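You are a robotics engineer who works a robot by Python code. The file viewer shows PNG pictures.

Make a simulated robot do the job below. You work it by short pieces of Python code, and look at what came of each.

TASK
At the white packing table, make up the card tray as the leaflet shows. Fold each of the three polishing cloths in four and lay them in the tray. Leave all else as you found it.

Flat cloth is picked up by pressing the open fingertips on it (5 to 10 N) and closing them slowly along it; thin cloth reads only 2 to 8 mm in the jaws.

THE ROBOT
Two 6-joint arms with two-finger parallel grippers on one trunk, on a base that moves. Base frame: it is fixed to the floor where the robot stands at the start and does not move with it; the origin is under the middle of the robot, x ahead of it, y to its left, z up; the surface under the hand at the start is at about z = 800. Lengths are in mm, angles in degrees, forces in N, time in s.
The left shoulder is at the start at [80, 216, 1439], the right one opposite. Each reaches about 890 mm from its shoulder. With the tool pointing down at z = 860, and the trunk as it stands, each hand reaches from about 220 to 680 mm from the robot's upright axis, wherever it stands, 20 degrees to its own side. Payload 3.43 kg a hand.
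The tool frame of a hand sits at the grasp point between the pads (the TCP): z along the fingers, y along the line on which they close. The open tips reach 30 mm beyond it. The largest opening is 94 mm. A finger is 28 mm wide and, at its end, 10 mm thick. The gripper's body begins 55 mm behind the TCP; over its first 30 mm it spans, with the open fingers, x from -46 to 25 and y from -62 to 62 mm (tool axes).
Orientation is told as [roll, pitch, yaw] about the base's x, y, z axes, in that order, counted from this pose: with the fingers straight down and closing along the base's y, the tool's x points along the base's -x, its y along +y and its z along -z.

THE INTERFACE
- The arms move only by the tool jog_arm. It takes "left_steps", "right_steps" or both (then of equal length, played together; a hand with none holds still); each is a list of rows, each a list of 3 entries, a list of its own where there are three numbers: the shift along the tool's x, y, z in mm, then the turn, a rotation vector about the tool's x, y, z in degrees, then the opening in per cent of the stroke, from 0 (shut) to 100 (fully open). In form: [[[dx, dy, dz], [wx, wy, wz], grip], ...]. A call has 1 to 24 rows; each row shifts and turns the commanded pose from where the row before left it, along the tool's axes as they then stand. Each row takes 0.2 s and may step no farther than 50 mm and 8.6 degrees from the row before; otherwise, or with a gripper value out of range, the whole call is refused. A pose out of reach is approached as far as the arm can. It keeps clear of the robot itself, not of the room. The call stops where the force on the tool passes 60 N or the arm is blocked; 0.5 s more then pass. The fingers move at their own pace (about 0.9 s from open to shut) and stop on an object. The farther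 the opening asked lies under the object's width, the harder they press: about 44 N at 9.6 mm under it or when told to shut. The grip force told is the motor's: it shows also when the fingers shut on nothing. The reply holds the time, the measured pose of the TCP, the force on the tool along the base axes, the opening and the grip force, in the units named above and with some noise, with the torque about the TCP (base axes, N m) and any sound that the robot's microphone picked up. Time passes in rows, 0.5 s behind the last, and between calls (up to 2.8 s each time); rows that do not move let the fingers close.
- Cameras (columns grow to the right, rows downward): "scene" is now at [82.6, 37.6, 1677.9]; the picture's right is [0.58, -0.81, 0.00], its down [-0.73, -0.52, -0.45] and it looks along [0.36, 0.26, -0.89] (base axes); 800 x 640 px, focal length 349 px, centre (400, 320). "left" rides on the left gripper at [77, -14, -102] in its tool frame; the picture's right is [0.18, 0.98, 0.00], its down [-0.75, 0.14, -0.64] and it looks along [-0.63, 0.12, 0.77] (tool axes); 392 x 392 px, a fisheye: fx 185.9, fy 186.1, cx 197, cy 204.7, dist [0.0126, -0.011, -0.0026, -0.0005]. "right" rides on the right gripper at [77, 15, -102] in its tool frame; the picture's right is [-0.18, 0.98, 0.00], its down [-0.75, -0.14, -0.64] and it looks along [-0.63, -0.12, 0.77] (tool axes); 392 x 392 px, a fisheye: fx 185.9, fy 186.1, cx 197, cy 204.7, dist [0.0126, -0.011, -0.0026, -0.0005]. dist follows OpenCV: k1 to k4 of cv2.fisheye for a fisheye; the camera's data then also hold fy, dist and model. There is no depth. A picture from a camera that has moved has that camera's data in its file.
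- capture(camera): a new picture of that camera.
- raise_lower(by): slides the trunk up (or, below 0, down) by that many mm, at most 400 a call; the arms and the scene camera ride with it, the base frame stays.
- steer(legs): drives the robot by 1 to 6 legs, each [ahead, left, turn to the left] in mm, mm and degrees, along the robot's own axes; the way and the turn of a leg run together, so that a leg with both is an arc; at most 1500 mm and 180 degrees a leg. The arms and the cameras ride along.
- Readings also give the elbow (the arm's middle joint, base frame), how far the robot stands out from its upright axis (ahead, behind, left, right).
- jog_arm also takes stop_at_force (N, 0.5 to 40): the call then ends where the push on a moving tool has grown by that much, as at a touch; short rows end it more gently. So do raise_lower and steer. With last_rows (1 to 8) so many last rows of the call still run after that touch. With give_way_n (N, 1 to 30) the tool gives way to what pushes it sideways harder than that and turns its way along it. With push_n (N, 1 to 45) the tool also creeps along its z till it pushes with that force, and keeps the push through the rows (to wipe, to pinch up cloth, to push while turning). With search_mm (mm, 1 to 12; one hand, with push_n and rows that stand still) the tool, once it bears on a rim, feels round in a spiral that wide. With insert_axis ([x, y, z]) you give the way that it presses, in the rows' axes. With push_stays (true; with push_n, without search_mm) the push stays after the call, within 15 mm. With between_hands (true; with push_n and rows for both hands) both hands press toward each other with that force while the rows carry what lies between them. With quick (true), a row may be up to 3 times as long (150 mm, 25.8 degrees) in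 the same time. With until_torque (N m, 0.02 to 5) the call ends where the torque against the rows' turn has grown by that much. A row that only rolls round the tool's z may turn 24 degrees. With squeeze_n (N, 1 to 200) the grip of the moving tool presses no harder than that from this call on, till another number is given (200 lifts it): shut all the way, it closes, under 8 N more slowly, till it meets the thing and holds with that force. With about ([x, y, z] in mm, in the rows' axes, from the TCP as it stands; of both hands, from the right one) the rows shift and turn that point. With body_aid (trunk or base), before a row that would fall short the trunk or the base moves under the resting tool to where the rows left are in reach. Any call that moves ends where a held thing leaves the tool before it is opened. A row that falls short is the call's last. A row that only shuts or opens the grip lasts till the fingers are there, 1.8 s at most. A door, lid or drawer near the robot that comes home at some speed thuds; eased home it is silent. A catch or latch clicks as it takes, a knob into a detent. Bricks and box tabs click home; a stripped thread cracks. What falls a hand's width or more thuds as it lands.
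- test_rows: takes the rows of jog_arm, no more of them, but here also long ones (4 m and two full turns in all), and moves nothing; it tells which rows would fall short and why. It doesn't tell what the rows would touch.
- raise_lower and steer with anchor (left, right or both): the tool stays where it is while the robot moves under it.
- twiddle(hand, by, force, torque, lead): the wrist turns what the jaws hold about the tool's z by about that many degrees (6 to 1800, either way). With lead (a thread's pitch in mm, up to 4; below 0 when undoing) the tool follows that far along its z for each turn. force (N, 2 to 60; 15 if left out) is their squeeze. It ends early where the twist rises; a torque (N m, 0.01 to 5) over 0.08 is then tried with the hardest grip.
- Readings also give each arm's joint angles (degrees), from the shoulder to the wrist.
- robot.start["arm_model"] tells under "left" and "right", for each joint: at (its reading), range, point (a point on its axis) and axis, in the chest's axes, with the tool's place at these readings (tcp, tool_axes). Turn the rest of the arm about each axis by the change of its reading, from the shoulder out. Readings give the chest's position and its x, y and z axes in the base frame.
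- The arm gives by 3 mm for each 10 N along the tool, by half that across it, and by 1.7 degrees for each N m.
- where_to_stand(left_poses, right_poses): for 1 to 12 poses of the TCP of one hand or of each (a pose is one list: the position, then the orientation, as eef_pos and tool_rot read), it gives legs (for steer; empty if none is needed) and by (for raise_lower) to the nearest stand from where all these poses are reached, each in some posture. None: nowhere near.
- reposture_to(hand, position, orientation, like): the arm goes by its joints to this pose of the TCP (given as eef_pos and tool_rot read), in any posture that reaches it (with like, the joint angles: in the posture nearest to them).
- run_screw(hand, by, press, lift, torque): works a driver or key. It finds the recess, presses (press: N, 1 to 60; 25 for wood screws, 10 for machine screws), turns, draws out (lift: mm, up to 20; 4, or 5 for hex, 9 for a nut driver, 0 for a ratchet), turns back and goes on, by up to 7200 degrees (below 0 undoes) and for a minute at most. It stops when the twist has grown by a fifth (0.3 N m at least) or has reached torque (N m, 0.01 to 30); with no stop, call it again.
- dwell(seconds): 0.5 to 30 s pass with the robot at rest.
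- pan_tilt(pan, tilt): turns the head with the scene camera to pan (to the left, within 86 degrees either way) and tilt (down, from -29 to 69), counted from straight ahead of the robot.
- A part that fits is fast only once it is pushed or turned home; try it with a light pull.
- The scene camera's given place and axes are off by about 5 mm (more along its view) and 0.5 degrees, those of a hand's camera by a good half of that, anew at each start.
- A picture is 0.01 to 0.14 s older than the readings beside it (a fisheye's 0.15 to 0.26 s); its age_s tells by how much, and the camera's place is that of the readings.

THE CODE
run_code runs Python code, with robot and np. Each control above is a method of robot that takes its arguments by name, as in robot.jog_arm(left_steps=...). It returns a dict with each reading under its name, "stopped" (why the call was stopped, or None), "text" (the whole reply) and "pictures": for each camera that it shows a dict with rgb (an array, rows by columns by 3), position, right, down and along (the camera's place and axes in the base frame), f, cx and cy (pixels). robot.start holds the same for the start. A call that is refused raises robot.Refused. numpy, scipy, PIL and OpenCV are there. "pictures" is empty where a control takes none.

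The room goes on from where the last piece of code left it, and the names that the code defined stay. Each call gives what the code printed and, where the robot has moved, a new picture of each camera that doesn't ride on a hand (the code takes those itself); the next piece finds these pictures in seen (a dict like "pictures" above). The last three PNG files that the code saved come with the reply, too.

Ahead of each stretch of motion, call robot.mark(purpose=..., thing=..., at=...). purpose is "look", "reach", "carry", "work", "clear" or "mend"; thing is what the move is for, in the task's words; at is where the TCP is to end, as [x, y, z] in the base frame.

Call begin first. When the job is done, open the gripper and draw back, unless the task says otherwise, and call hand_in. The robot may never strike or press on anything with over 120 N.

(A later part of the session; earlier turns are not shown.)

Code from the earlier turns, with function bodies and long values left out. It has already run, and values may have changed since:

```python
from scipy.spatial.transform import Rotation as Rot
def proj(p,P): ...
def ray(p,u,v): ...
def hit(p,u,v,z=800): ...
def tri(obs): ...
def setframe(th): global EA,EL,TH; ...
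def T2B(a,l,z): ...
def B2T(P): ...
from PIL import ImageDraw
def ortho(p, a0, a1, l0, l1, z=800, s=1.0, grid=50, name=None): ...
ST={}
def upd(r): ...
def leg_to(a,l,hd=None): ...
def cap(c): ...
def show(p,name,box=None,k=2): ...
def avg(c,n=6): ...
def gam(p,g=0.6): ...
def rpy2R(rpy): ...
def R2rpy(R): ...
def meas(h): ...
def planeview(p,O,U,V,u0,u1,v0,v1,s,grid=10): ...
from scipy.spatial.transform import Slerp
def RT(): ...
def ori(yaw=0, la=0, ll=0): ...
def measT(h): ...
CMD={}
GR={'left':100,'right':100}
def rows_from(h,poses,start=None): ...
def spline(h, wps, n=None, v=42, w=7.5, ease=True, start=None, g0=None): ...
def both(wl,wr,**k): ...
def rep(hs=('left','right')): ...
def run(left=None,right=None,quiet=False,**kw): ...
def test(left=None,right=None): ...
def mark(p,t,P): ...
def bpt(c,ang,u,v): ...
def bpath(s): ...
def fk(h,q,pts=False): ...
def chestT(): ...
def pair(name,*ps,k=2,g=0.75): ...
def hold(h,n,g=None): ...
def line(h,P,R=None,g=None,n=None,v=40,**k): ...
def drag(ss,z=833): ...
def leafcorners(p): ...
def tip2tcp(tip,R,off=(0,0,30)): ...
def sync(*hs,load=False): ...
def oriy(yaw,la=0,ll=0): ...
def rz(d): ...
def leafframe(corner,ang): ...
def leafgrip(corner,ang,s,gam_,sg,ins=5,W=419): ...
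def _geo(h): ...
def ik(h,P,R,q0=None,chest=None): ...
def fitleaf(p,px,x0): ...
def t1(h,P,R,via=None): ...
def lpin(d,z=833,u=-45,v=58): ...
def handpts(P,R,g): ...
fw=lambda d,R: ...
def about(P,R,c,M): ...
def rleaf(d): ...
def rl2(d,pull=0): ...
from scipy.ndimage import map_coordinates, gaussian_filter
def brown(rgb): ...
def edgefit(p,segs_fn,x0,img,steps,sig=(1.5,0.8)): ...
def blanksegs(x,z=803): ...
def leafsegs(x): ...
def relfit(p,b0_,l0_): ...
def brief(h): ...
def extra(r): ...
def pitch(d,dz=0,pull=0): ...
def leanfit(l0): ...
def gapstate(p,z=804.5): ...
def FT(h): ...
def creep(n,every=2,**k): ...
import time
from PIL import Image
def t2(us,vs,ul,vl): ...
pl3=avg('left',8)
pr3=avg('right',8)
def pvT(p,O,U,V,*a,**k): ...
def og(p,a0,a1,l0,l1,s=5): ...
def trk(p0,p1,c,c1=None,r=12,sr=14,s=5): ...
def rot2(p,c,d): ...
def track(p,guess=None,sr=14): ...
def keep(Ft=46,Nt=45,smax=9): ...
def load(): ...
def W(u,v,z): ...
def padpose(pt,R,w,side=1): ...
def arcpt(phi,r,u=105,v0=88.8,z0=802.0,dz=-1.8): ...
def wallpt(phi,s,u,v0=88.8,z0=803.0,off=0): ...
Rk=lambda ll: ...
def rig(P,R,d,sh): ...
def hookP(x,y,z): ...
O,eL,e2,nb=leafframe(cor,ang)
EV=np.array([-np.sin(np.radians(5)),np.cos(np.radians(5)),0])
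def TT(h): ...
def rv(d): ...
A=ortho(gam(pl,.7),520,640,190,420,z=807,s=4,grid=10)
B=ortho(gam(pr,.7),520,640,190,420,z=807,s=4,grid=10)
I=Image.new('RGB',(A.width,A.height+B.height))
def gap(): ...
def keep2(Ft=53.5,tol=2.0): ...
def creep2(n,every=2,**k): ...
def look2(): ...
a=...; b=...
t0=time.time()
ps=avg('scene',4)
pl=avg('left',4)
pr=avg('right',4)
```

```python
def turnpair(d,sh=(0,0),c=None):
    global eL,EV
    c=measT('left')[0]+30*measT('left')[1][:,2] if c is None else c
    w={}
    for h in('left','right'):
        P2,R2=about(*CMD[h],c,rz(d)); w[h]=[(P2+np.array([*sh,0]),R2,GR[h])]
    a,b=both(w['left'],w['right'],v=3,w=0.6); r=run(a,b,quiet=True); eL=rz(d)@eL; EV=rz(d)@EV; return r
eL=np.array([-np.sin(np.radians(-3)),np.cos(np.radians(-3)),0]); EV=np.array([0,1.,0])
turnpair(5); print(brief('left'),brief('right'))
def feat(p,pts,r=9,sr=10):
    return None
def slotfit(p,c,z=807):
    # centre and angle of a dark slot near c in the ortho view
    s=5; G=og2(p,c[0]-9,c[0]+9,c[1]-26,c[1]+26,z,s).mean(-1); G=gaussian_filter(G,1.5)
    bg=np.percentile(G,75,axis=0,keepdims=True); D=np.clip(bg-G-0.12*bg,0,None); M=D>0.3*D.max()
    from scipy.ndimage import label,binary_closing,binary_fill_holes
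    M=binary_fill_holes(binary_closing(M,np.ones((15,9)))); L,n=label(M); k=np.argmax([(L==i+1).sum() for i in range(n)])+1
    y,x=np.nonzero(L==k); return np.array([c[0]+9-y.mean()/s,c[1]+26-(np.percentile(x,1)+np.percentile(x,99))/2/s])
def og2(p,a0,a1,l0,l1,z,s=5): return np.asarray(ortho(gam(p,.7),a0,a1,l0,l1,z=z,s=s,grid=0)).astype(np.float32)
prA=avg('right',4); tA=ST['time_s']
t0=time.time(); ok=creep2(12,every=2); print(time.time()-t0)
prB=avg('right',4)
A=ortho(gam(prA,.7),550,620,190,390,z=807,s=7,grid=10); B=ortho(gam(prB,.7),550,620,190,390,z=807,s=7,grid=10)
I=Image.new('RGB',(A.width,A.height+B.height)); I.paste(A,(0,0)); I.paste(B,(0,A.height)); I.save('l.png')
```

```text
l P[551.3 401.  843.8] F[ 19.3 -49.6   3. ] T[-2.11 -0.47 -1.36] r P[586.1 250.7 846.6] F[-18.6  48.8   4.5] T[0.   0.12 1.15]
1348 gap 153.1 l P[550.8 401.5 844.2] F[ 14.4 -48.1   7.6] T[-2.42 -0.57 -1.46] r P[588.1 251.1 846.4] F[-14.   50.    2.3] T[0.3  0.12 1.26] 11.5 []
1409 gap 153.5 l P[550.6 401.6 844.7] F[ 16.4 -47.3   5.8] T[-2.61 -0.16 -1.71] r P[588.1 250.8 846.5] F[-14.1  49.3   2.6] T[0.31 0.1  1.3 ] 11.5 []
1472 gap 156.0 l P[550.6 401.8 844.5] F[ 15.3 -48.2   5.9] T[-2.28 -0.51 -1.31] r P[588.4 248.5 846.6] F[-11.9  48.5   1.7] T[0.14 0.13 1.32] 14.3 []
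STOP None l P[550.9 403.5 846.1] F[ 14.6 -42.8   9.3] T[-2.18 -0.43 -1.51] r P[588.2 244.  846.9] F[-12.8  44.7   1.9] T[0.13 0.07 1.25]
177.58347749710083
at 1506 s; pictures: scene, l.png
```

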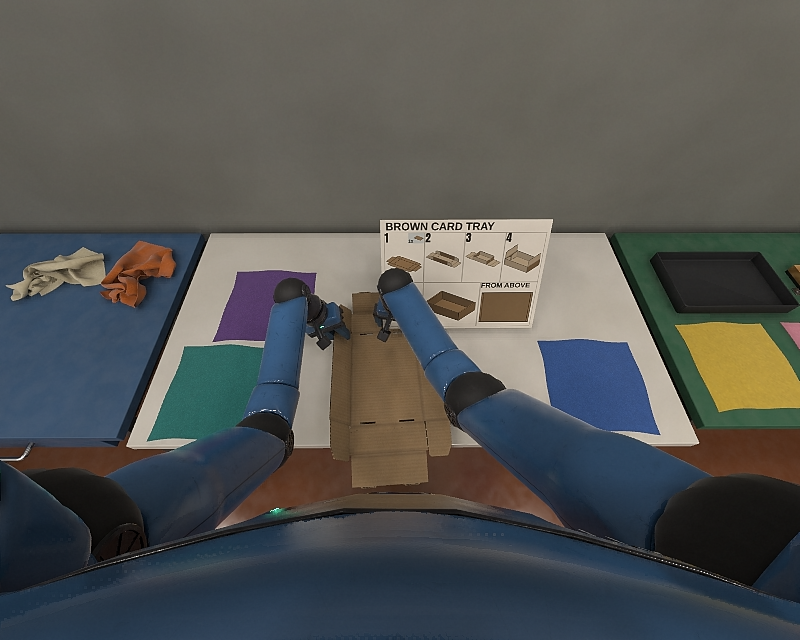

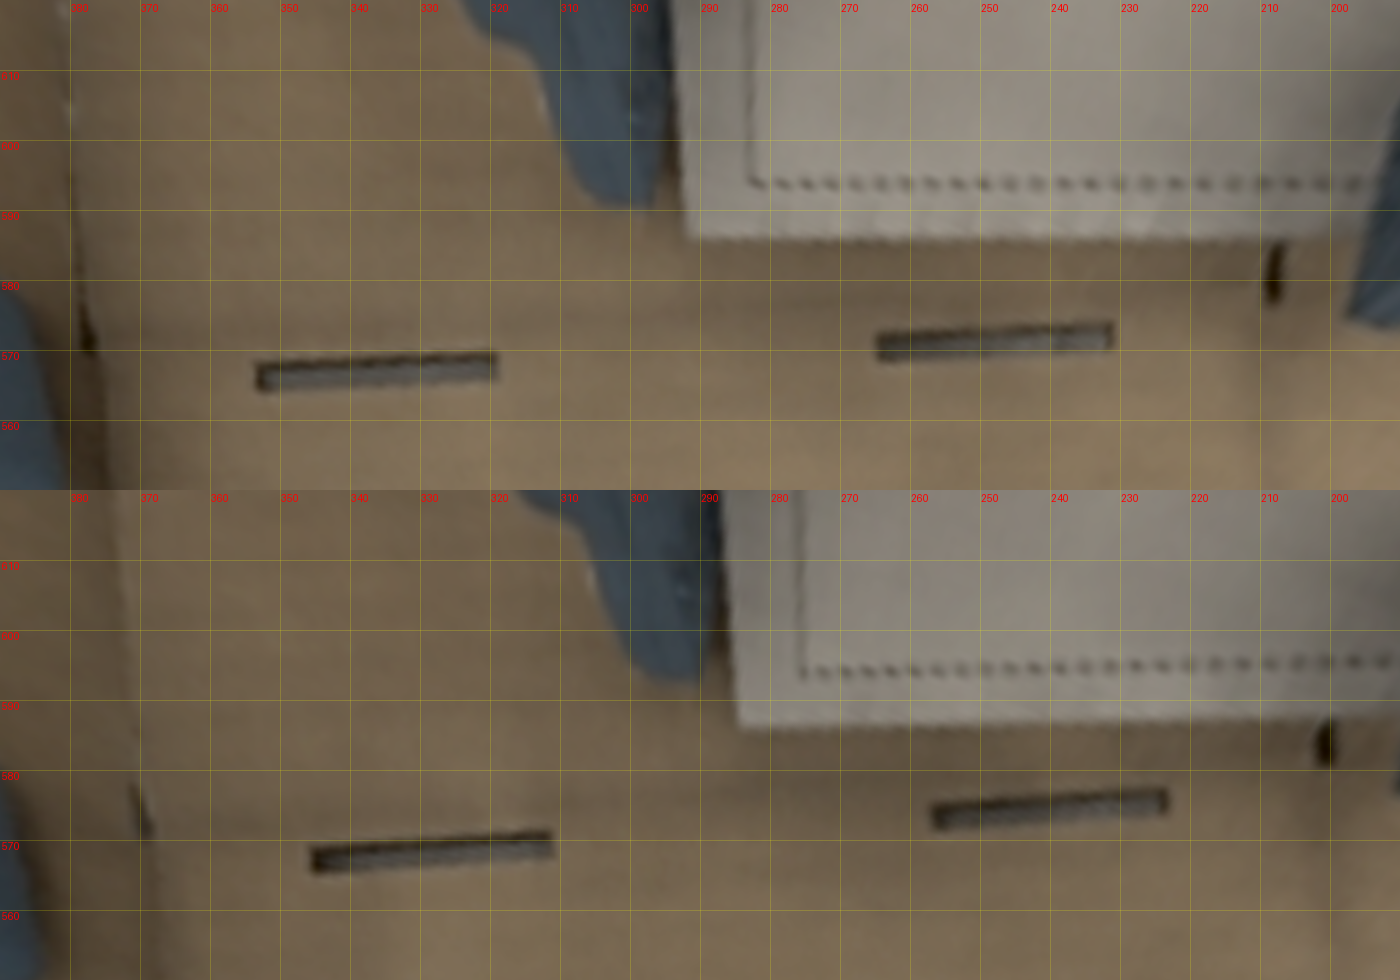

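```python
mark('mend','leaflet (ease the push)',measT('right')[0])
wl=[(measT('left')[0]+[0,-1,-2],oriy(6,0,-21),0)]; wr=[(measT('right')[0]+[-1,3,-1],measT('right')[1],100)]
a,b=both(wl,wr,v=4); run(a,b)
LEAN=np.radians(27.5); O_,eL_,e2_,nb_=leafframe([529,306,806],-27); nh_=np.array([np.cos(np.radians(-27)),np.sin(np.radians(-27)),0])
cam=B2T(pr3['position']); print('cam x,y,z',(cam-O_)@eL_,(cam-O_)@nh_,cam[2])
def rayT(p,u,v): return RT().T@ray(p,u,v)
for nm,(zx,zy) in dict(apex=(735,110),footfront=(700,88),footedge1=(350,420),footedge2=(20,760),strutnear=(755,372),strutmid=(420,660),strutback=(90,975),strutup=(225,1105)).items():
    w=rayT(pr3,90+zx/8-.5,100+zy/8-.5); w2=np.array([w@eL_,w@nh_,w[2]])
    out=[]
    for x in(-420,-330,-210,-90):
        t=(x-(cam-O_)@eL_)/w2[0]; Q=cam+t*w; out.append((x,round((Q-O_)@nh_,1),round(Q[2],1)))
    print(nm,out)
show(gam(pr3,.6),'r.png',(0,60,260,320),4)
```

```text
left P [553.  399.9 850.3] cmd-meas [-2.1  2.5 -6.2] z [ 0.07 -0.38 -0.92] F [ 5.1 -7.  14.3] w 7.3 gf 43.6 J [3.0, 19.4, 0.0, 71.2, 22.7, -87.8, 2.7]
right P [585.4 248.2 847.3] cmd-meas [ 1.9 -1.2 -1.4] z [ 0.17 -0.04 -0.98] F [-3.   3.   0.3] w 94.1 gf 0.5 J [-25.7, 32.2, 0.0, 52.4, -6.3, -76.8, 36.3]
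cam x,y,z -563.2318703325961 12.311373170531033 874.5
apex [(-420, np.float64(1.3), np.float64(807.0)), (-330, np.float64(-5.7), np.float64(764.6)), (-210, np.float64(-14.9), np.float64(708.0)), (-90, np.float64(-24.2), np.float64(651.4))]
footfront [(-420, np.float64(2.6), np.float64(802.5)), (-330, np.float64(-3.6), np.float64(757.2)), (-210, np.float64(-11.7), np.float64(696.8)), (-90, np.float64(-19.9), np.float64(636.5))]
footedge1 [(-420, np.float64(53.0), np.float64(806.7)), (-330, np.float64(78.6), np.float64(764.1)), (-210, np.float64(112.7), np.float64(707.2)), (-90, np.float64(146.8), np.float64(650.4))]
footedge2 [(-420, np.float64(110.9), np.float64(808.4)), (-330, np.float64(172.8), np.float64(766.8)), (-210, np.float64(255.4), np.float64(711.4)), (-90, np.float64(338.0), np.float64(656.1))]
strutnear [(-420, np.float64(16.2), np.float64(831.2)), (-330, np.float64(18.7), np.float64(804.1)), (-210, np.float64(22.0), np.float64(767.8)), (-90, np.float64(25.3), np.float64(731.6))]
strutmid [(-420, np.float64(61.5), np.float64(832.6)), (-330, np.float64(92.5), np.float64(806.3)), (-210, np.float64(133.7), np.float64(771.2)), (-90, np.float64(175.0), np.float64(736.1))]
strutback [(-420, np.float64(118.5), np.float64(834.1)), (-330, np.float64(185.3), np.float64(808.8)), (-210, np.float64(274.2), np.float64(774.9)), (-90, np.float64(363.2), np.float64(741.1))]
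strutup [(-420, np.float64(112.5), np.float64(856.3)), (-330, np.float64(175.4), np.float64(844.8)), (-210, np.float64(259.3), np.float64(829.6)), (-90, np.float64(343.2), np.float64(814.3))]
at 1508 s; pictures: scene, r.png
```

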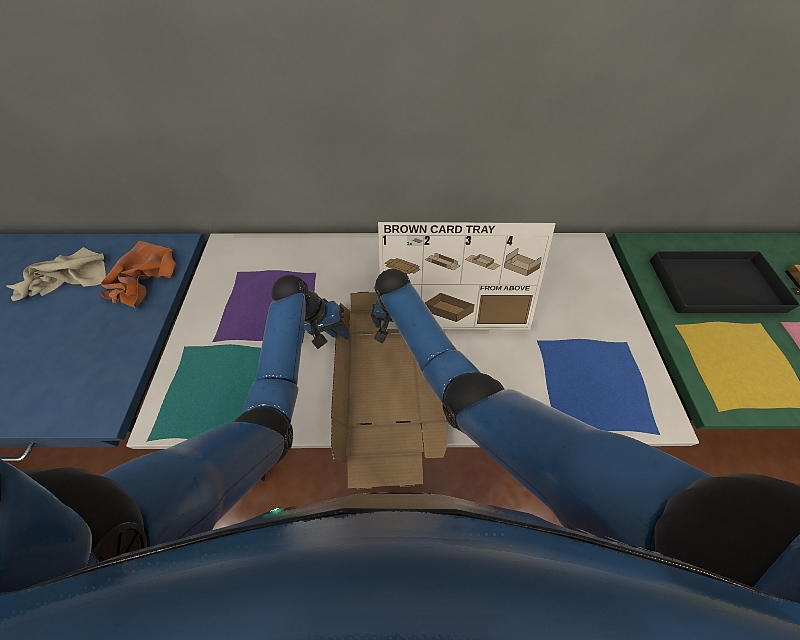

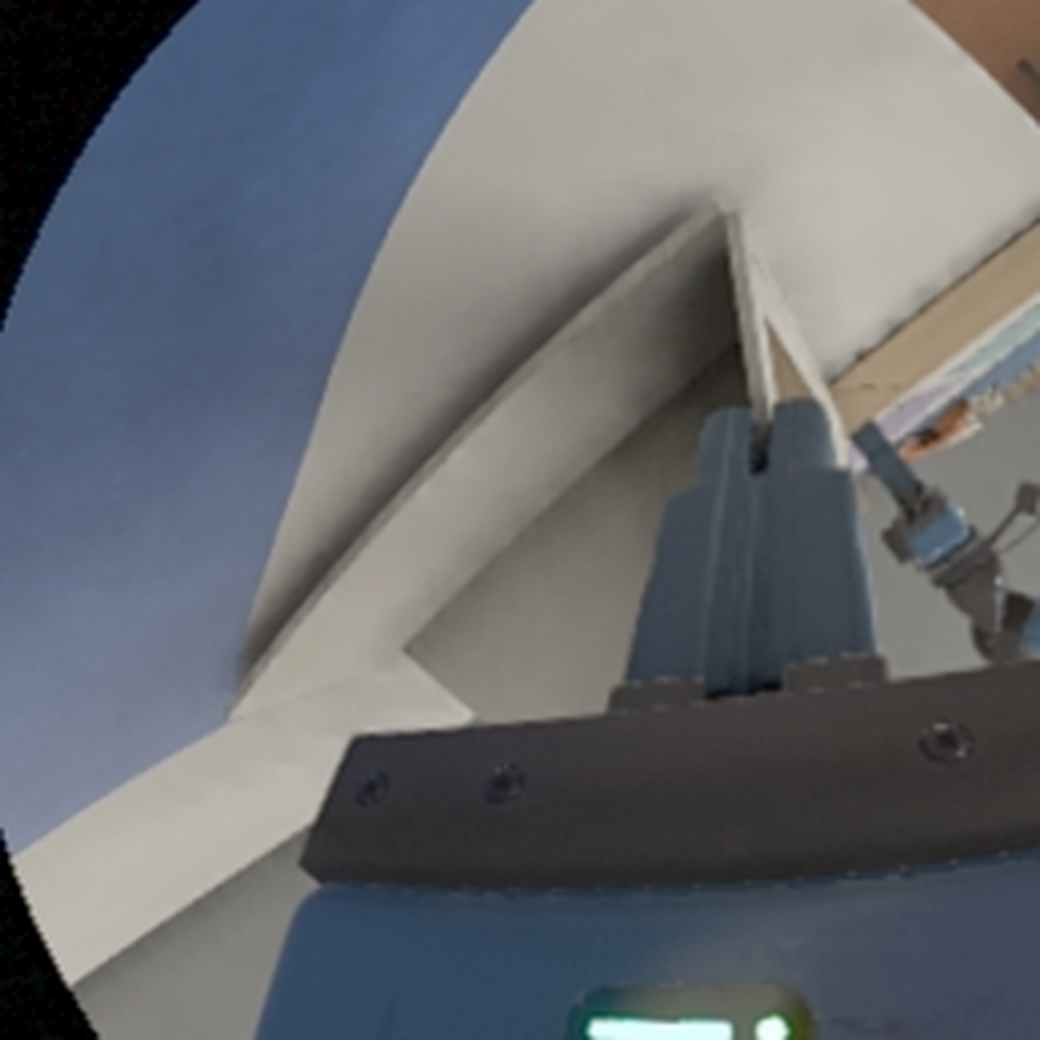

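```python
cam=B2T(pl3['position'])
for nm,(u,v) in dict(back=(37.5,250.5),).items(): pass
show(gam(pl3,.6),'l.png',(10,215,110,315),10)
w=[(x,RT()@(O_+eL_*x+nh_*y+[0,0,z])) for x,y,z in((-82,185,9),(-82,100,5),(-82,150,140),(0,190,9),(0,100,5))]
I=Image.open('l.png').convert('RGB'); d=ImageDraw.Draw(I)
for (x,P),c in zip(w,('red','red','orange','blue','blue')):
    u,v=proj(pl3,P); X,Y=(u+.5-10)*10,(v+.5-215)*10; d.ellipse([X-5,Y-5,X+5,Y+5],outline=c); print(x,round(u,1),round(v,1))
I.save('l.png')
C,CR=chestT(); print(C)
LEAN=np.radians(30.5)
for bl in (100,140):
  for dz in (0,40):
    print('robot l',bl,'dz',dz)
    for ba,la_ in ((-10,-13),(-1,-25)):
        pin=np.array([300,440.]); BC=pin-rz(ba)[:2,:2]@[-118,88.5]; BA=ba
        co=W(142 if ba==-10 else 192,0 if ba==-10 else 12,806)
        Pg,Rg=leafgrip(co,la_,47,45,-1,ins=4)
        q,v=ik('right',Pg,Rg,chest=[C[0],bl,C[2]+dz]); print(' R',co.round(),Pg.round(),q.round(),round(v,1))
        for lean in (0,-15):
            Rl=oriy(ba,lean,0); Pl=tip2tcp(W(-118,88.5,808),Rl)
            q,v=ik('left',Pl,Rl,chest=[C[0],bl,C[2]+dz]); print('  L',lean,Pl.round(),q.round(),round(v,1))
```

```text
-82 44.3 252.4
-82 29.0 216.1
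-82 4.9 312.8
0 85.1 269.3
0 75.0 233.2
[ -14.48008528  237.20770883 1401.4       ]
robot l 100 dz 0
 R [541. 308. 806.] [ 471. -102.  846.] [  18.   21.    0.   56.   44. -106.  -81.] 0.0
  L 0 [300. 440. 838.] [ 28. -14.   0. 111.  -0. -97. -38.] 0.0
  L -15 [308. 439. 837.] [  21.   -7.    0.  103.   -8. -109.  -33.] 0.0
 R [609. 358. 806.] [455. -28. 846.] [ 11.   9.   0.  74.  51. -95. -64.] 0.0
  L 0 [300. 440. 838.] [ 28. -14.   0. 111.  -0. -97. -29.] 0.0
  L -15 [308. 440. 837.] [  23.   -6.    0.  102.   -6. -110.  -25.] 0.0
robot l 100 dz 40
 R [541. 308. 806.] [ 471. -102.  846.] [ 18.  25.   0.  41.  43. -98. -88.] 0.0
  L 0 [300. 440. 838.] [ 28. -14.   0. 104.  -0. -90. -38.] 0.0
  L -15 [308. 439. 837.] [  21.   -6.    0.   95.   -8. -102.  -32.] 0.0
 R [609. 358. 806.] [455. -28. 846.] [ 11.  11.   0.  63.  51. -90. -70.] 0.0
  L 0 [300. 440. 838.] [ 28. -14.   0. 104.  -0. -90. -29.] 0.0
  L -15 [308. 440. 837.] [  23.   -5.    0.   94.   -6. -103.  -24.] 0.0
robot l 140 dz 0
 R [541. 308. 806.] [ 471. -102.  846.] [  23.   24.    0.   51.   42. -108.  -85.] 0.0
  L 0 [300. 440. 838.] [ 20. -17.   0. 113.   0. -96. -30.] 0.0
  L -15 [308. 439. 837.] [  14.   -8.    0.  104.   -6. -110.  -25.] 0.0
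 R [609. 358. 806.] [455. -28. 846.] [ 16.  10.   0.  72.  50. -99. -68.] 0.0
  L 0 [300. 440. 838.] [ 20. -17.   0. 113.   0. -96. -21.] 0.0
  L -15 [308. 440. 837.] [  16.   -8.    0.  104.   -5. -110.  -18.] 0.0
robot l 140 dz 40
 R [541. 308. 806.] [ 471. -102.  846.] [ 23.  30.   0.  34.  40. -99. -93.] 0.0
  L 0 [300. 440. 838.] [ 20. -17.   0. 106.   0. -89. -30.] 0.0
  L -15 [308. 439. 837.] [  14.   -8.    0.   97.   -6. -103.  -25.] 0.0
 R [609. 358. 806.] [455. -28. 846.] [ 16.  13.   0.  61.  49. -94. -74.] 0.0
  L 0 [300. 440. 838.] [ 20. -17.   0. 106.   0. -89. -21.] 0.0
  L -15 [308. 440. 837.] [  16.   -7.    0.   96.   -4. -103.  -17.] 0.0
at 1508 s; pictures: l.png
```

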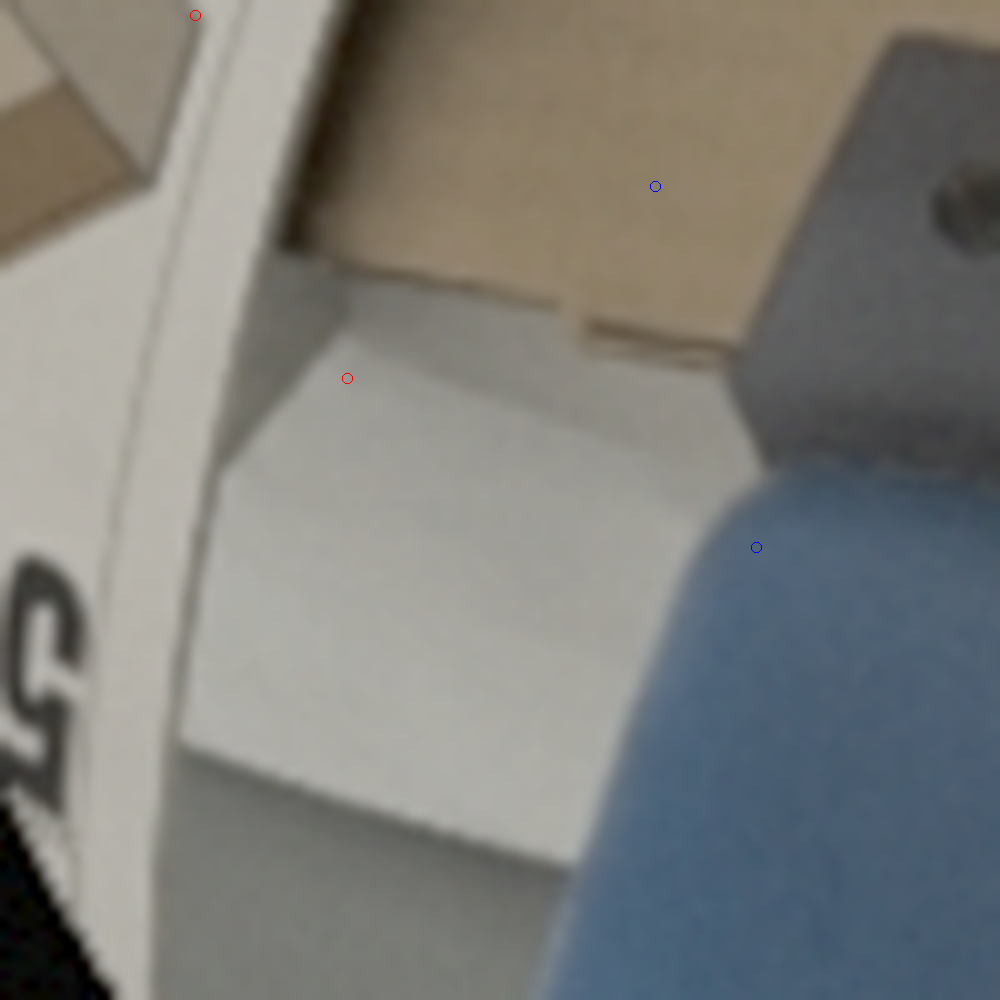

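```python
Pc,Rc=CMD['right']
mark('mend','leaflet (unhook)',Pc+[-75,-40,45])
b=spline('right',[(Pc+[-3,4,1],Rc,100),(Pc+[-36,3,12],Rc,100),(Pc+[-75,-20,40],Rc,100)],v=22)
Pm,Rm=measT('left')
a=spline('left',[(Pm+[0,-1.5,1.0],CMD['left'][1],0)],n=len(b))
run(a,b)
pl=avg('left',2); pr=avg('right',2)
A=ortho(gam(pl,.7),400,640,180,440,z=805,s=3,grid=10); B=ortho(gam(pr,.7),400,640,180,440,z=805,s=3,grid=10)
I=Image.new('RGB',(A.width*2,A.height)); I.paste(A,(0,0)); I.paste(B,(A.width,0)); I.save('l.png')
Pm,Rm=measT('left'); print(Pm+30*Rm[:,2])
```

```text
left P [553.1 399.  852.5] cmd-meas [-0.1 -0.6 -1.2] z [ 0.04 -0.37 -0.93] F [0.1 0.7 8.9] w 6.6 gf 44.1 J [2.4, 20.2, 0.0, 70.8, 21.5, -89.5, 3.4]
right P [511.5 227.1 885.9] cmd-meas [ 0.7 -0.   0. ] z [ 0.17 -0.04 -0.98] F [-0.2 -2.  -1.8] w 94.1 gf 0.0 J [-27.4, 17.0, 0.0, 83.5, -6.4, -92.6, 36.1]
[554.30071548 388.0460681  824.60708778]
at 1513 s; pictures: scene, l.png
```

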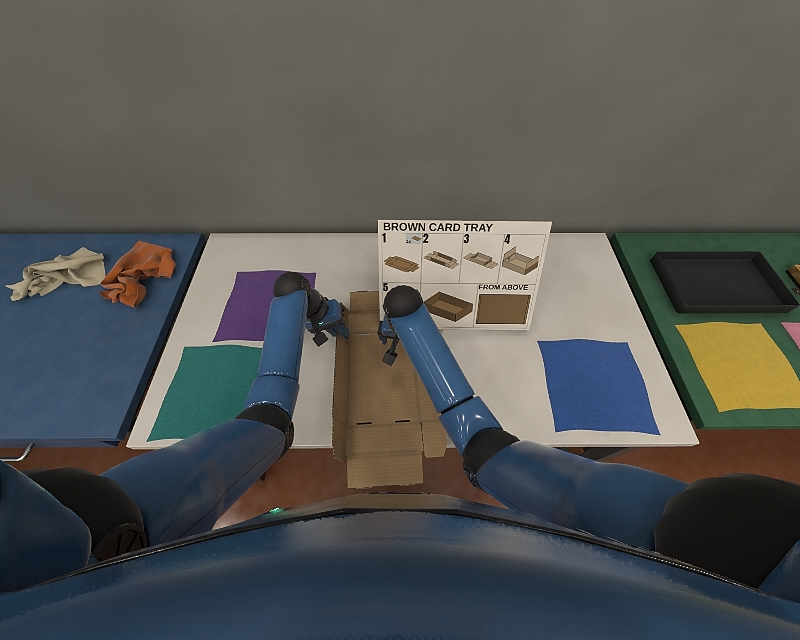

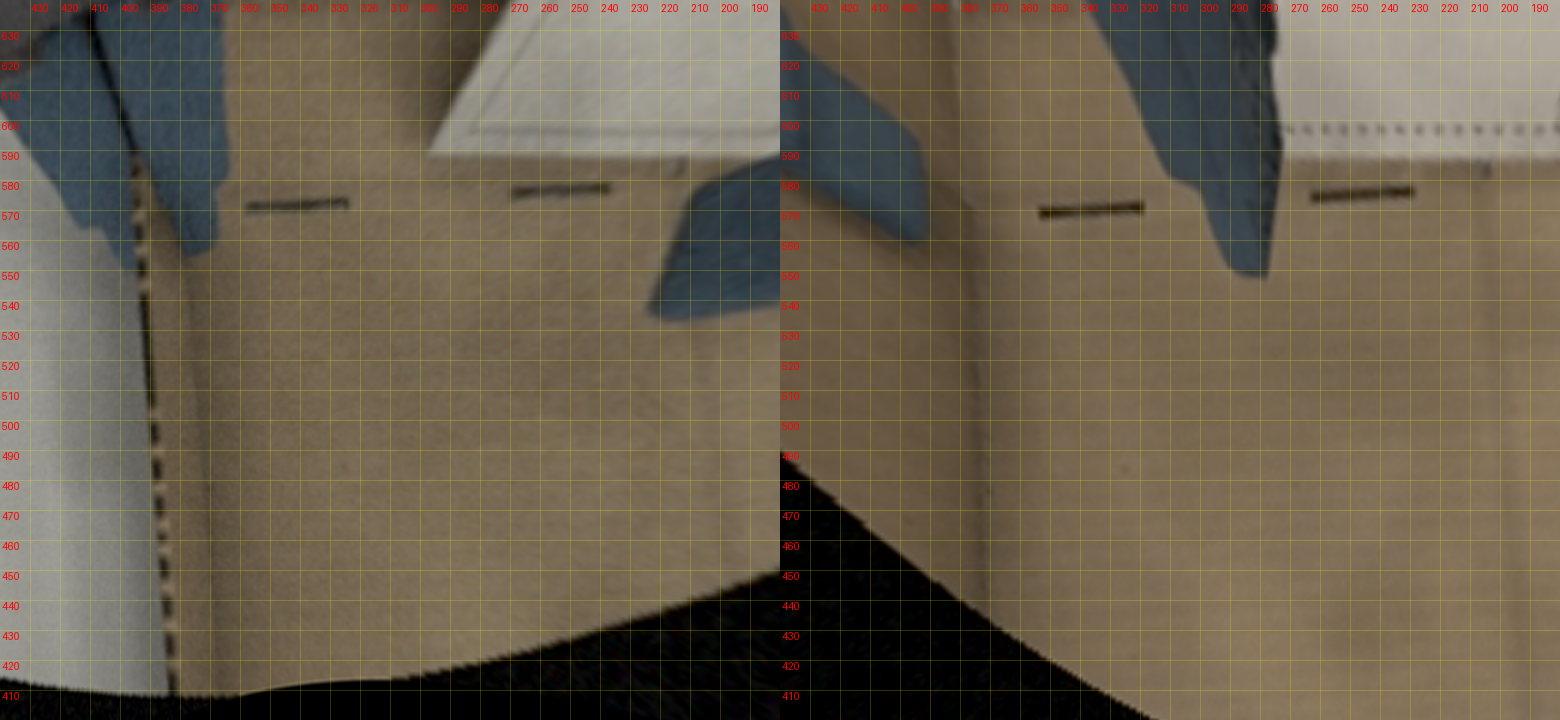

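```python
PL,RL_=measT('left'); PL=PL+[0,0,1.0]
ua=np.array([np.cos(np.radians(3.4)),np.sin(np.radians(3.4)),0]); cr=np.array([554,382.2,803.5])
Hnow=np.array([447.2,289.8])+rz(3.4)[:2,:2]@[133,86]
def mv(f,g):
    P,R=about(PL,RL_,cr,rv(ua*21.5*f))
    P,R=about(P,R,np.array([*Hnow,803]),rz(-13.4*g)); return P+np.array([*((np.array([547,394])-Hnow)*g),0]),R
wl=[(*mv(f,g),0) for f,g in((0.3,0.0),(0.7,0.35),(1,1))]
print(wl[-1][0],wl[-1][1][:,2])
LEAN=np.radians(30.5); Pg,Rg=leafgrip([541,308,806],-13,47,45,-1,ins=4)
Rh=Slerp([0,1],Rot.from_matrix([CMD['right'][1],Rg]))
wr=[(np.array([440,170,910]),Rh(0.15).as_matrix(),60),(np.array([385,50,920]),Rh(0.5).as_matrix(),25)]
na=14
a=spline('left',wl,n=na); b=spline('right',wr,n=na); test(a,b)
mark('mend','card blank and leaflet (turn them for the twist)',wl[-1][0])
r=run(a,b)
r=upd(robot.steer(legs=[leg_to(-10,120)],anchor='left')); print(r['stopped'],extra(r)); sync(); rep()
ps=avg('scene',2); pl=avg('left',2)
ortho(ps,200,760,-300,560,z=803,s=1.3,name='o.png')
ortho(gam(pl,.7),400,640,180,440,z=805,s=4,grid=10,name='l.png')
```

```text
[525.98944263 394.91540245 856.19529605] [ 0.0191151  -0.00468274 -0.99980632]
TEST ['every row is in reach']
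left P [527.8 395.7 856.2] cmd-meas [-1.8 -0.8 -0. ] z [ 0.03 -0.01 -1.  ] F [4.4 0.9 4.6] w 6.3 gf 43.7 J [-7.0, 16.5, 0.0, 79.6, 0.5, -94.5, -0.2]
right P [385.3  50.2 919.8] cmd-meas [-0.3 -0.2  0.2] z [ 0.14  0.47 -0.87] F [ 0.  -0.6 -1.1] w 23.1 gf 0.1 J [13.4, -8.6, 0.0, 116.3, 30.1, -103.7, -30.1]
None []
left P [526.6 397.4 856. ] cmd-meas [0. 0. 0.] z [ 0.02 -0.01 -1.  ] F [3.1 0.6 2.1] w 6.3 gf 43.9 J [7.9, 16.7, 0.0, 79.3, 0.8, -94.9, -15.6]
right P [385.8 -67.1 919.8] cmd-meas [0. 0. 0.] z [ 0.14  0.47 -0.87] F [-0.1 -0.8 -1.3] w 23.1 gf 0.1 J [13.3, -8.6, 0.0, 116.3, 30.0, -103.7, -29.9]
at 1524 s; pictures: scene, o.png, l.png
```

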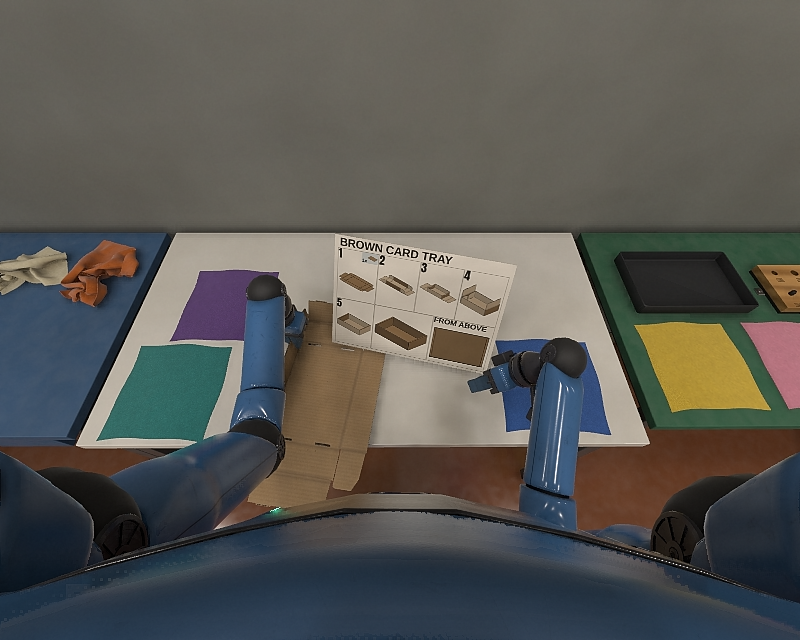

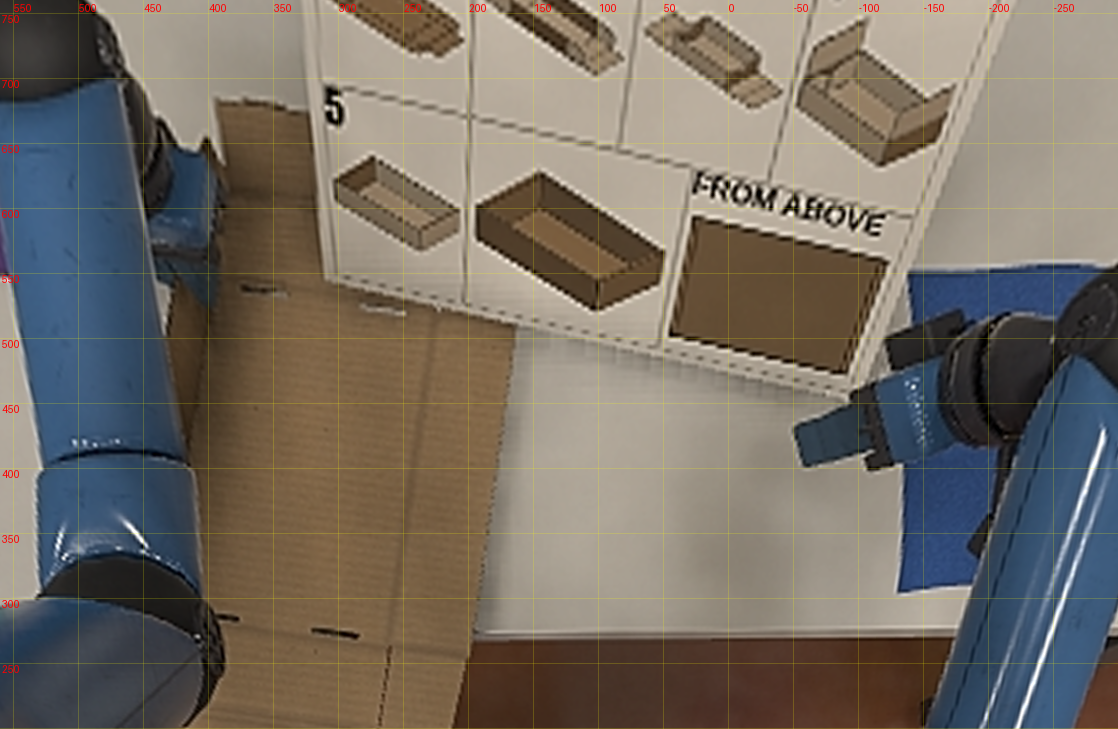

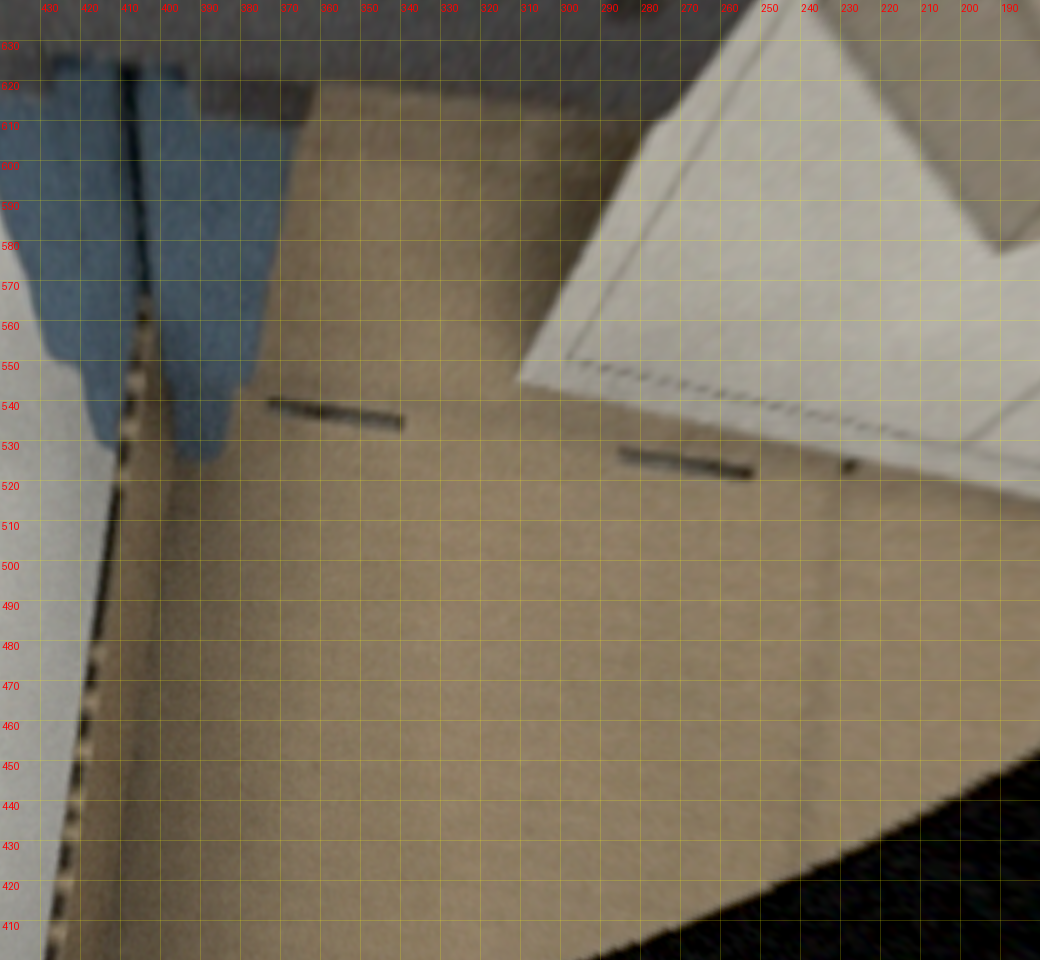

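```python
BC=np.array([404.9,331.1]); BA=-8.4
cor=[544.5,310.5,805]; ang=-12.6; LEAN=np.radians(30.5)
Pg,Rg=leafgrip(cor,ang,47,45,-1,ins=4); O,eL,e2,nb=leafframe(cor,ang); Pg=Pg+nb*1.2
Ppre=Pg-Rg[:,2]*58
Rh=Slerp([0,1],Rot.from_matrix([CMD['right'][1],Rg]))
b=spline('right',[(np.array([435,-150,915]),Rh(0.7).as_matrix(),24),(Ppre,Rg,24)],v=30)
def clear_leaf(ps_):
    m=1e9
    for P,R,g in ps_:
        Q=handpts(P,R,g)-O; x=Q@eL; d=Q@nb
        ok=x>-425
        if ok.any(): m=min(m,(-d[ok]).min())
    return m
print(clear_leaf(b),handpts(Pg,Rg,24)[:,2].min()); test(None,b+[(Pg,Rg,24)])
mark('mend','leaflet (grip its right edge)',Pg)
r=run(None,b)
pr=avg('right',3)
I=Image.fromarray(gam(pr,.7)['rgb']).resize((1176,1176),Image.LANCZOS); d=ImageDraw.Draw(I)
for s_ in (0,20,40,60,80):
    u,v=proj(pr,RT()@(O-eL*419+e2*s_)); X,Y=(u+.5)*3,(v+.5)*3; d.ellipse([X-3,Y-3,X+3,Y+3],outline='red')
I.save('r.png')
```

```text
-22.480000000000015 807.279499963879
TEST ['right hand would fall short: row 4, 5, 6 (row 4: joint 5 at its end (1 is at the shoulder); short by 11.0 mm and 4.0 degrees; another posture of the arm reaches the last pose; with body_aid the robot looks for a place from which the rows are in reach)']
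>> None ['right hand out of reach, approached as far as the arm can: row 4 (row 4: joint 5 at its end (1 is at the shoulder); short by 11.0 mm and 4.0 degrees)']
right P [ 412.9 -135.5  915.8] cmd-meas [ 76.7  -9.  -35.6] z [ 0.02  0.64 -0.76] F [ 0.1 -1.3 -0.1] w 23.1 gf 0.0 J [27.0, 4.2, 0.0, 97.8, 40.2, -115.2, -55.3]
at 1530 s; pictures: scene, r.png
```

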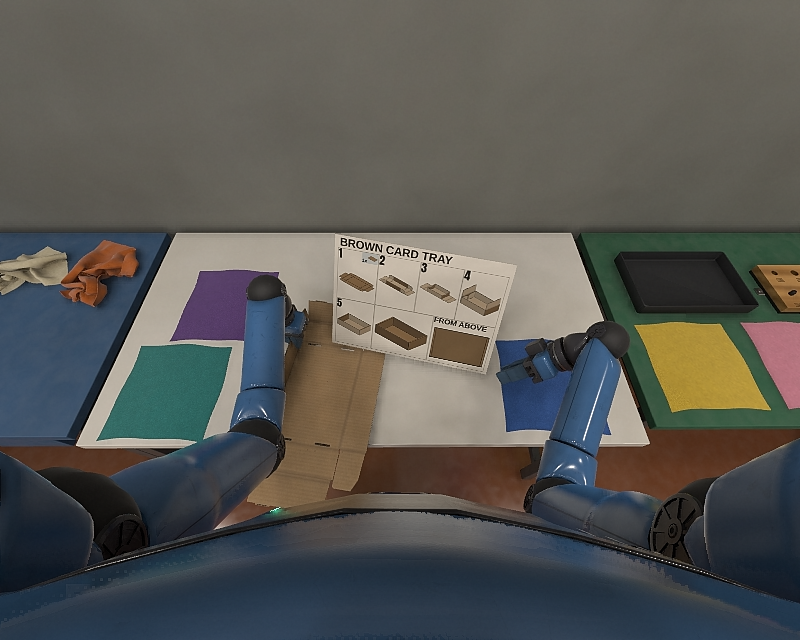

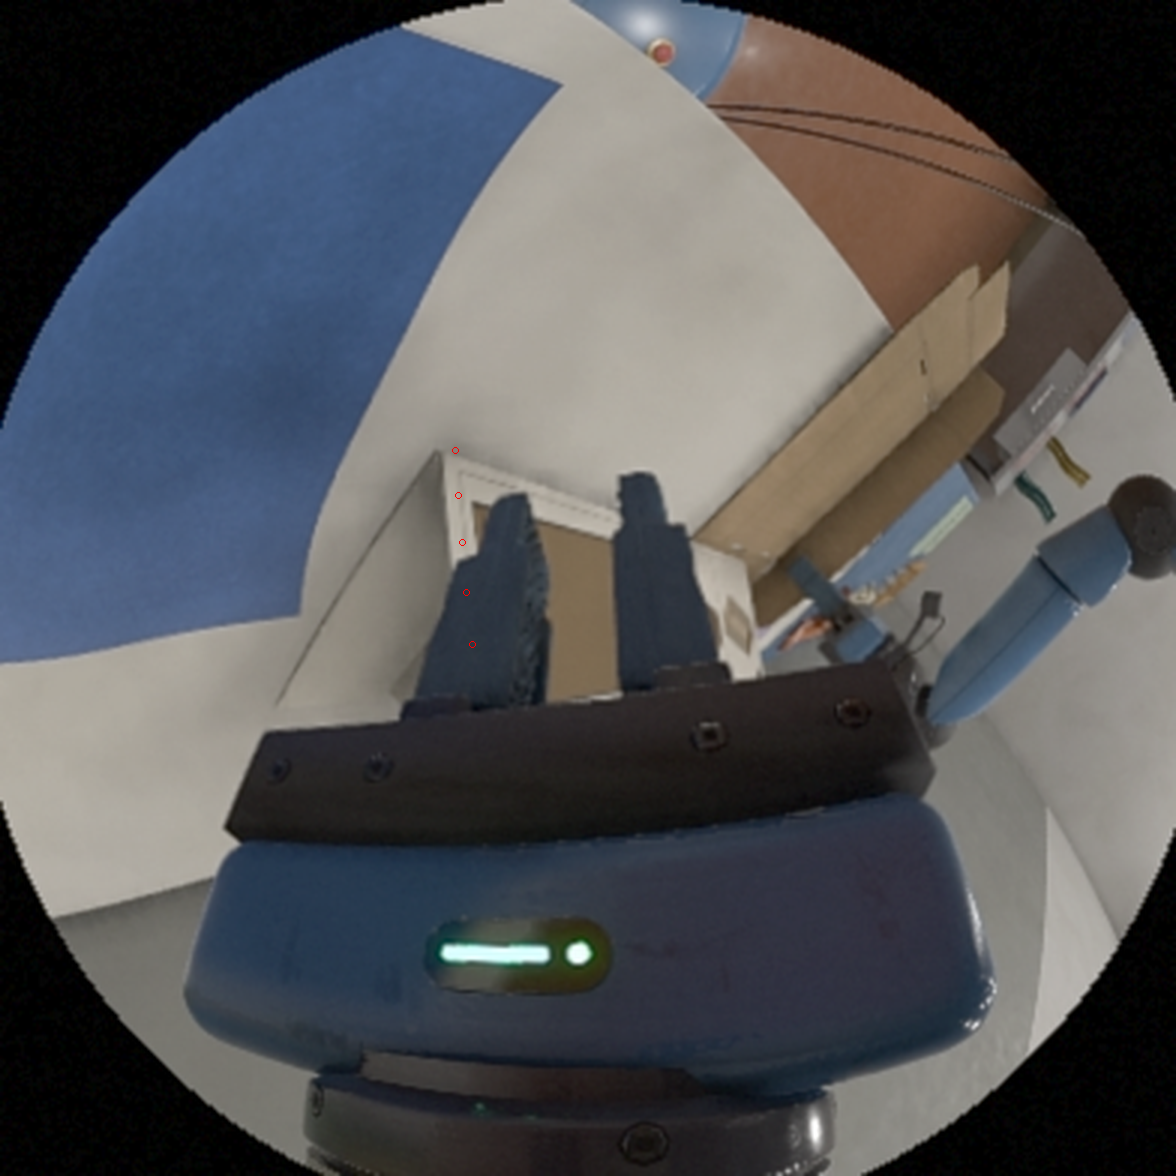

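```python
def run(left=None,right=None,quiet=False,**kw):
    n=len(left or right); r=None
    for i in range(0,n,24):
        a={}
        for h,ps in(('left',left),('right',right)):
            if ps: a[h+'_steps']=rows_from(h,ps[i:i+24])
        r=upd(robot.jog_arm(**a,**kw)); e=extra(r)
        short=any('out of reach' in l or 'fell short' in l for l in e)
        if short and not r['stopped']: r['stopped']='short'
        for h,ps in(('left',left),('right',right)):
            if ps:
                q=ps[i:i+24][-1]; GR[h]=q[2]
                if r['stopped'] or 'push_n' in kw or 'give_way_n' in kw: sync(h)
                else: CMD[h]=(np.asarray(q[0],float),q[1])
        if e or r['stopped']: print('>>',r['stopped'],e)
        if r['stopped']: break
    if not quiet: rep([h for h,ps in(('left',left),('right',right)) if ps])
    return r
def test(left=None,right=None):
    n=len(left or right); k=int(np.ceil(n/24)); a={}
    for h,ps in(('left',left),('right',right)):
        if ps: a[h+'_steps']=rows_from(h,ps[::-1][::k][::-1])
    r=robot.test_rows(**a); e=extra(r); ok=all('every row is in reach' in l for l in e)
    if not ok: print('TEST',e)
    return ok
sync('right')
cor=[544.5,310.5,805]; ang=-12.0
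Pg,Rg=leafgrip(cor,ang,47,45,-1,ins=4); O,eL,e2,nb=leafframe(cor,ang); Pg=Pg+nb*1.2; Ppre=Pg-Rg[:,2]*56
b=spline('right',[(np.array([455,-146,897]),CMD['right'][1],24),(Ppre,Rg,24)],v=24)
assert test(None,b+[(Pg,Rg,24)])
r=run(None,b)
pr=avg('right',3)
I=Image.fromarray(gam(pr,.7)['rgb']).resize((1176,1176),Image.LANCZOS); d=ImageDraw.Draw(I)
for s_ in (0,20,40,60,80):
    u,v=proj(pr,RT()@(O-eL*419+e2*s_)); X,Y=(u+.5)*3,(v+.5)*3; d.ellipse([X-3,Y-3,X+3,Y+3],outline='red')
I.save('r.png')
```

```text
right P [ 493.9 -143.9  879.2] cmd-meas [ 0.1  0.4 -0.2] z [-0.2   0.77 -0.61] F [ 0.7 -1.3 -0.6] w 23.1 gf 0.0 J [23.9, 28.5, 0.0, 50.6, 41.9, -111.7, -84.7]
at 1536 s; pictures: scene, r.png
```

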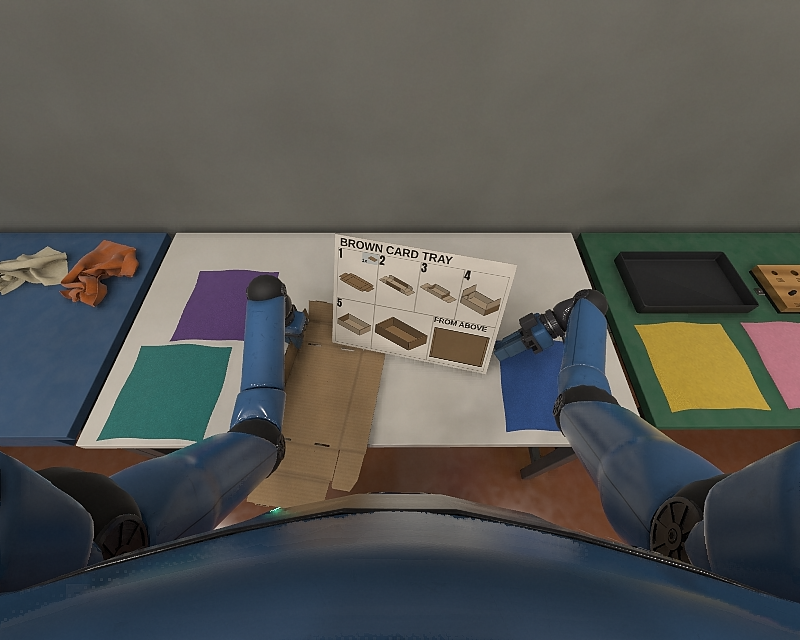

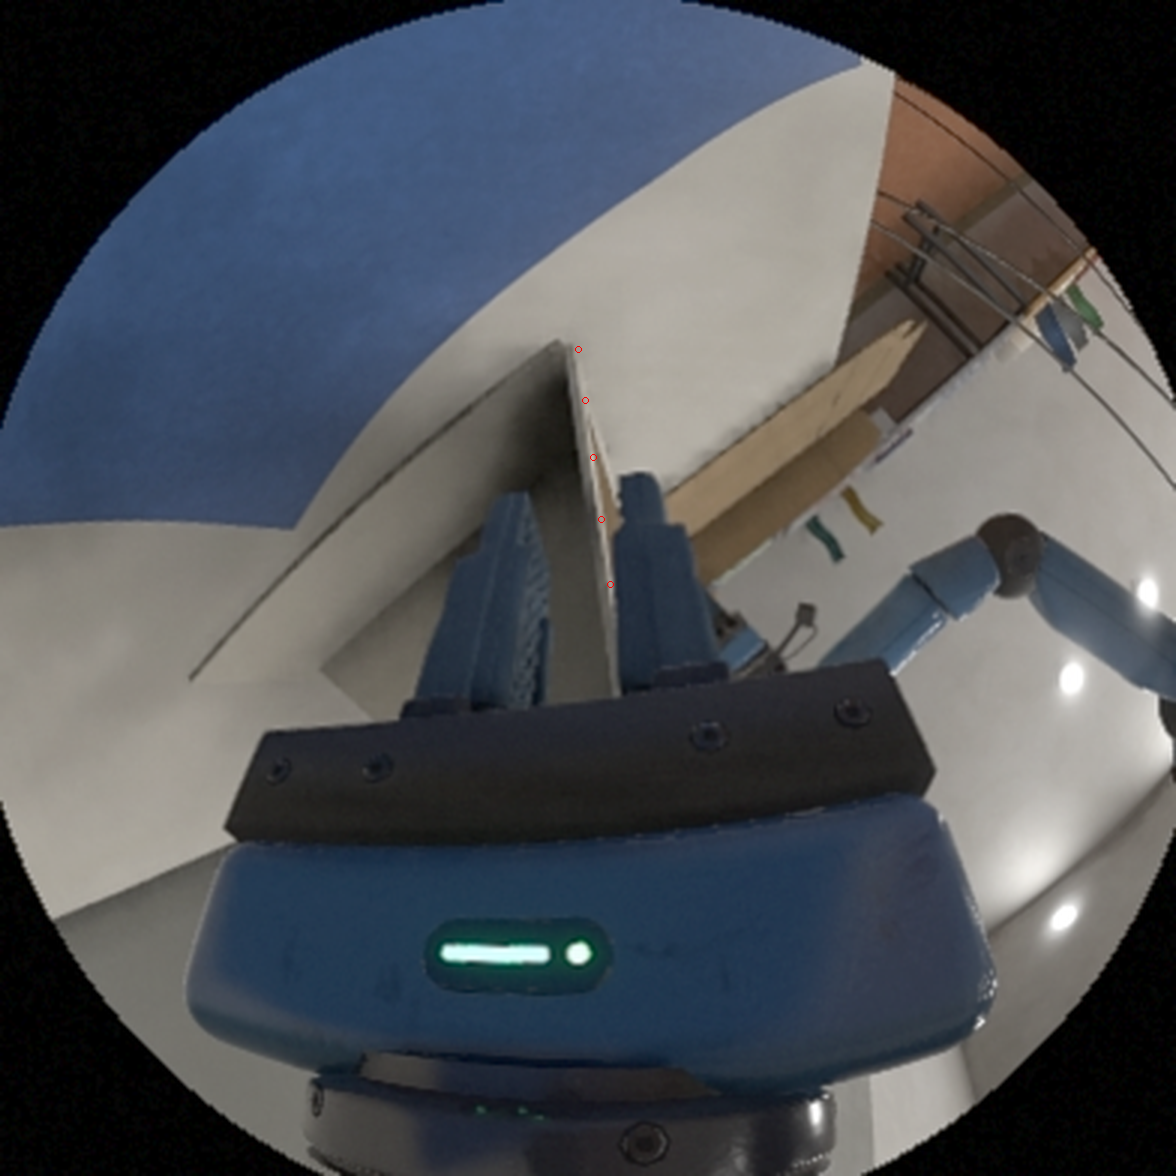

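```python
Pg2=Pg+e2*2+nb*1.0
b=line('right',Pg2,Rg,24,v=16)+[(Pg2,Rg,0)]*3
r=run(None,b)
def wallpt(phi,s,u,v0=86,z0=803.0,off=0):
    f=np.radians(phi); return W(u,v0+s*np.cos(f)+off*np.sin(f),z0+s*np.sin(f)-off*np.cos(f))
Rk=lambda ll: oriy(BA,0,ll)
mark('mend','card tray (hold the left long wall at its near end)',tip2tcp(wallpt(90,5,-117),Rk(0)))
Pm,Rm=measT('left'); t=Pm+30*Rm[:,2]; e=t[:2]-BC; print('tip u,v,z',e@rz(BA)[:2,0],e@rz(BA)[:2,1],t[2])
a=[(padpose(wallpt(88,23,111,off=1.5),Rk(ll),w),Rk(ll),w/0.94) for ll,w in ((-4,14),(-9,24),(-13,30))]
run(a,quiet=True)
a=spline('left',[(padpose(wallpt(88,18,90,off=1.5),Rk(-13),30),Rk(-13),32),(padpose(wallpt(88,6,-117,off=1.5),Rk(-13),30),Rk(-13),32)],v=30)
assert test(a)
r=run(a)
pl=avg('left',2)
ortho(gam(pl,.7),190,380,220,500,z=803,s=4,grid=10,name='l.png')
Image.fromarray(gam(pl,.7)['rgb']).resize((784,784)).save('h.png')
```

```text
right P [ 484.9 -101.3  847.3] cmd-meas [-0.5  0.3 -1.2] z [-0.2   0.76 -0.61] F [ 1.3 -1.2  2.5] w 7.0 gf 44.1 J [19.7, 25.3, 0.0, 49.9, 42.8, -105.9, -84.4]
tip u,v,z 111.4121533986317 83.08319120352674 825.8132035283764
left P [300.4 427.7 842.1] cmd-meas [ 0.4 -0.6 -0.6] z [-0.03 -0.22 -0.98] F [3.9 3.1 1. ] w 30.4 gf 0.1 J [29.6, -12.7, 0.0, 109.8, 10.4, -104.8, -36.2]
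at 1546 s; pictures: scene, l.png, h.png
```

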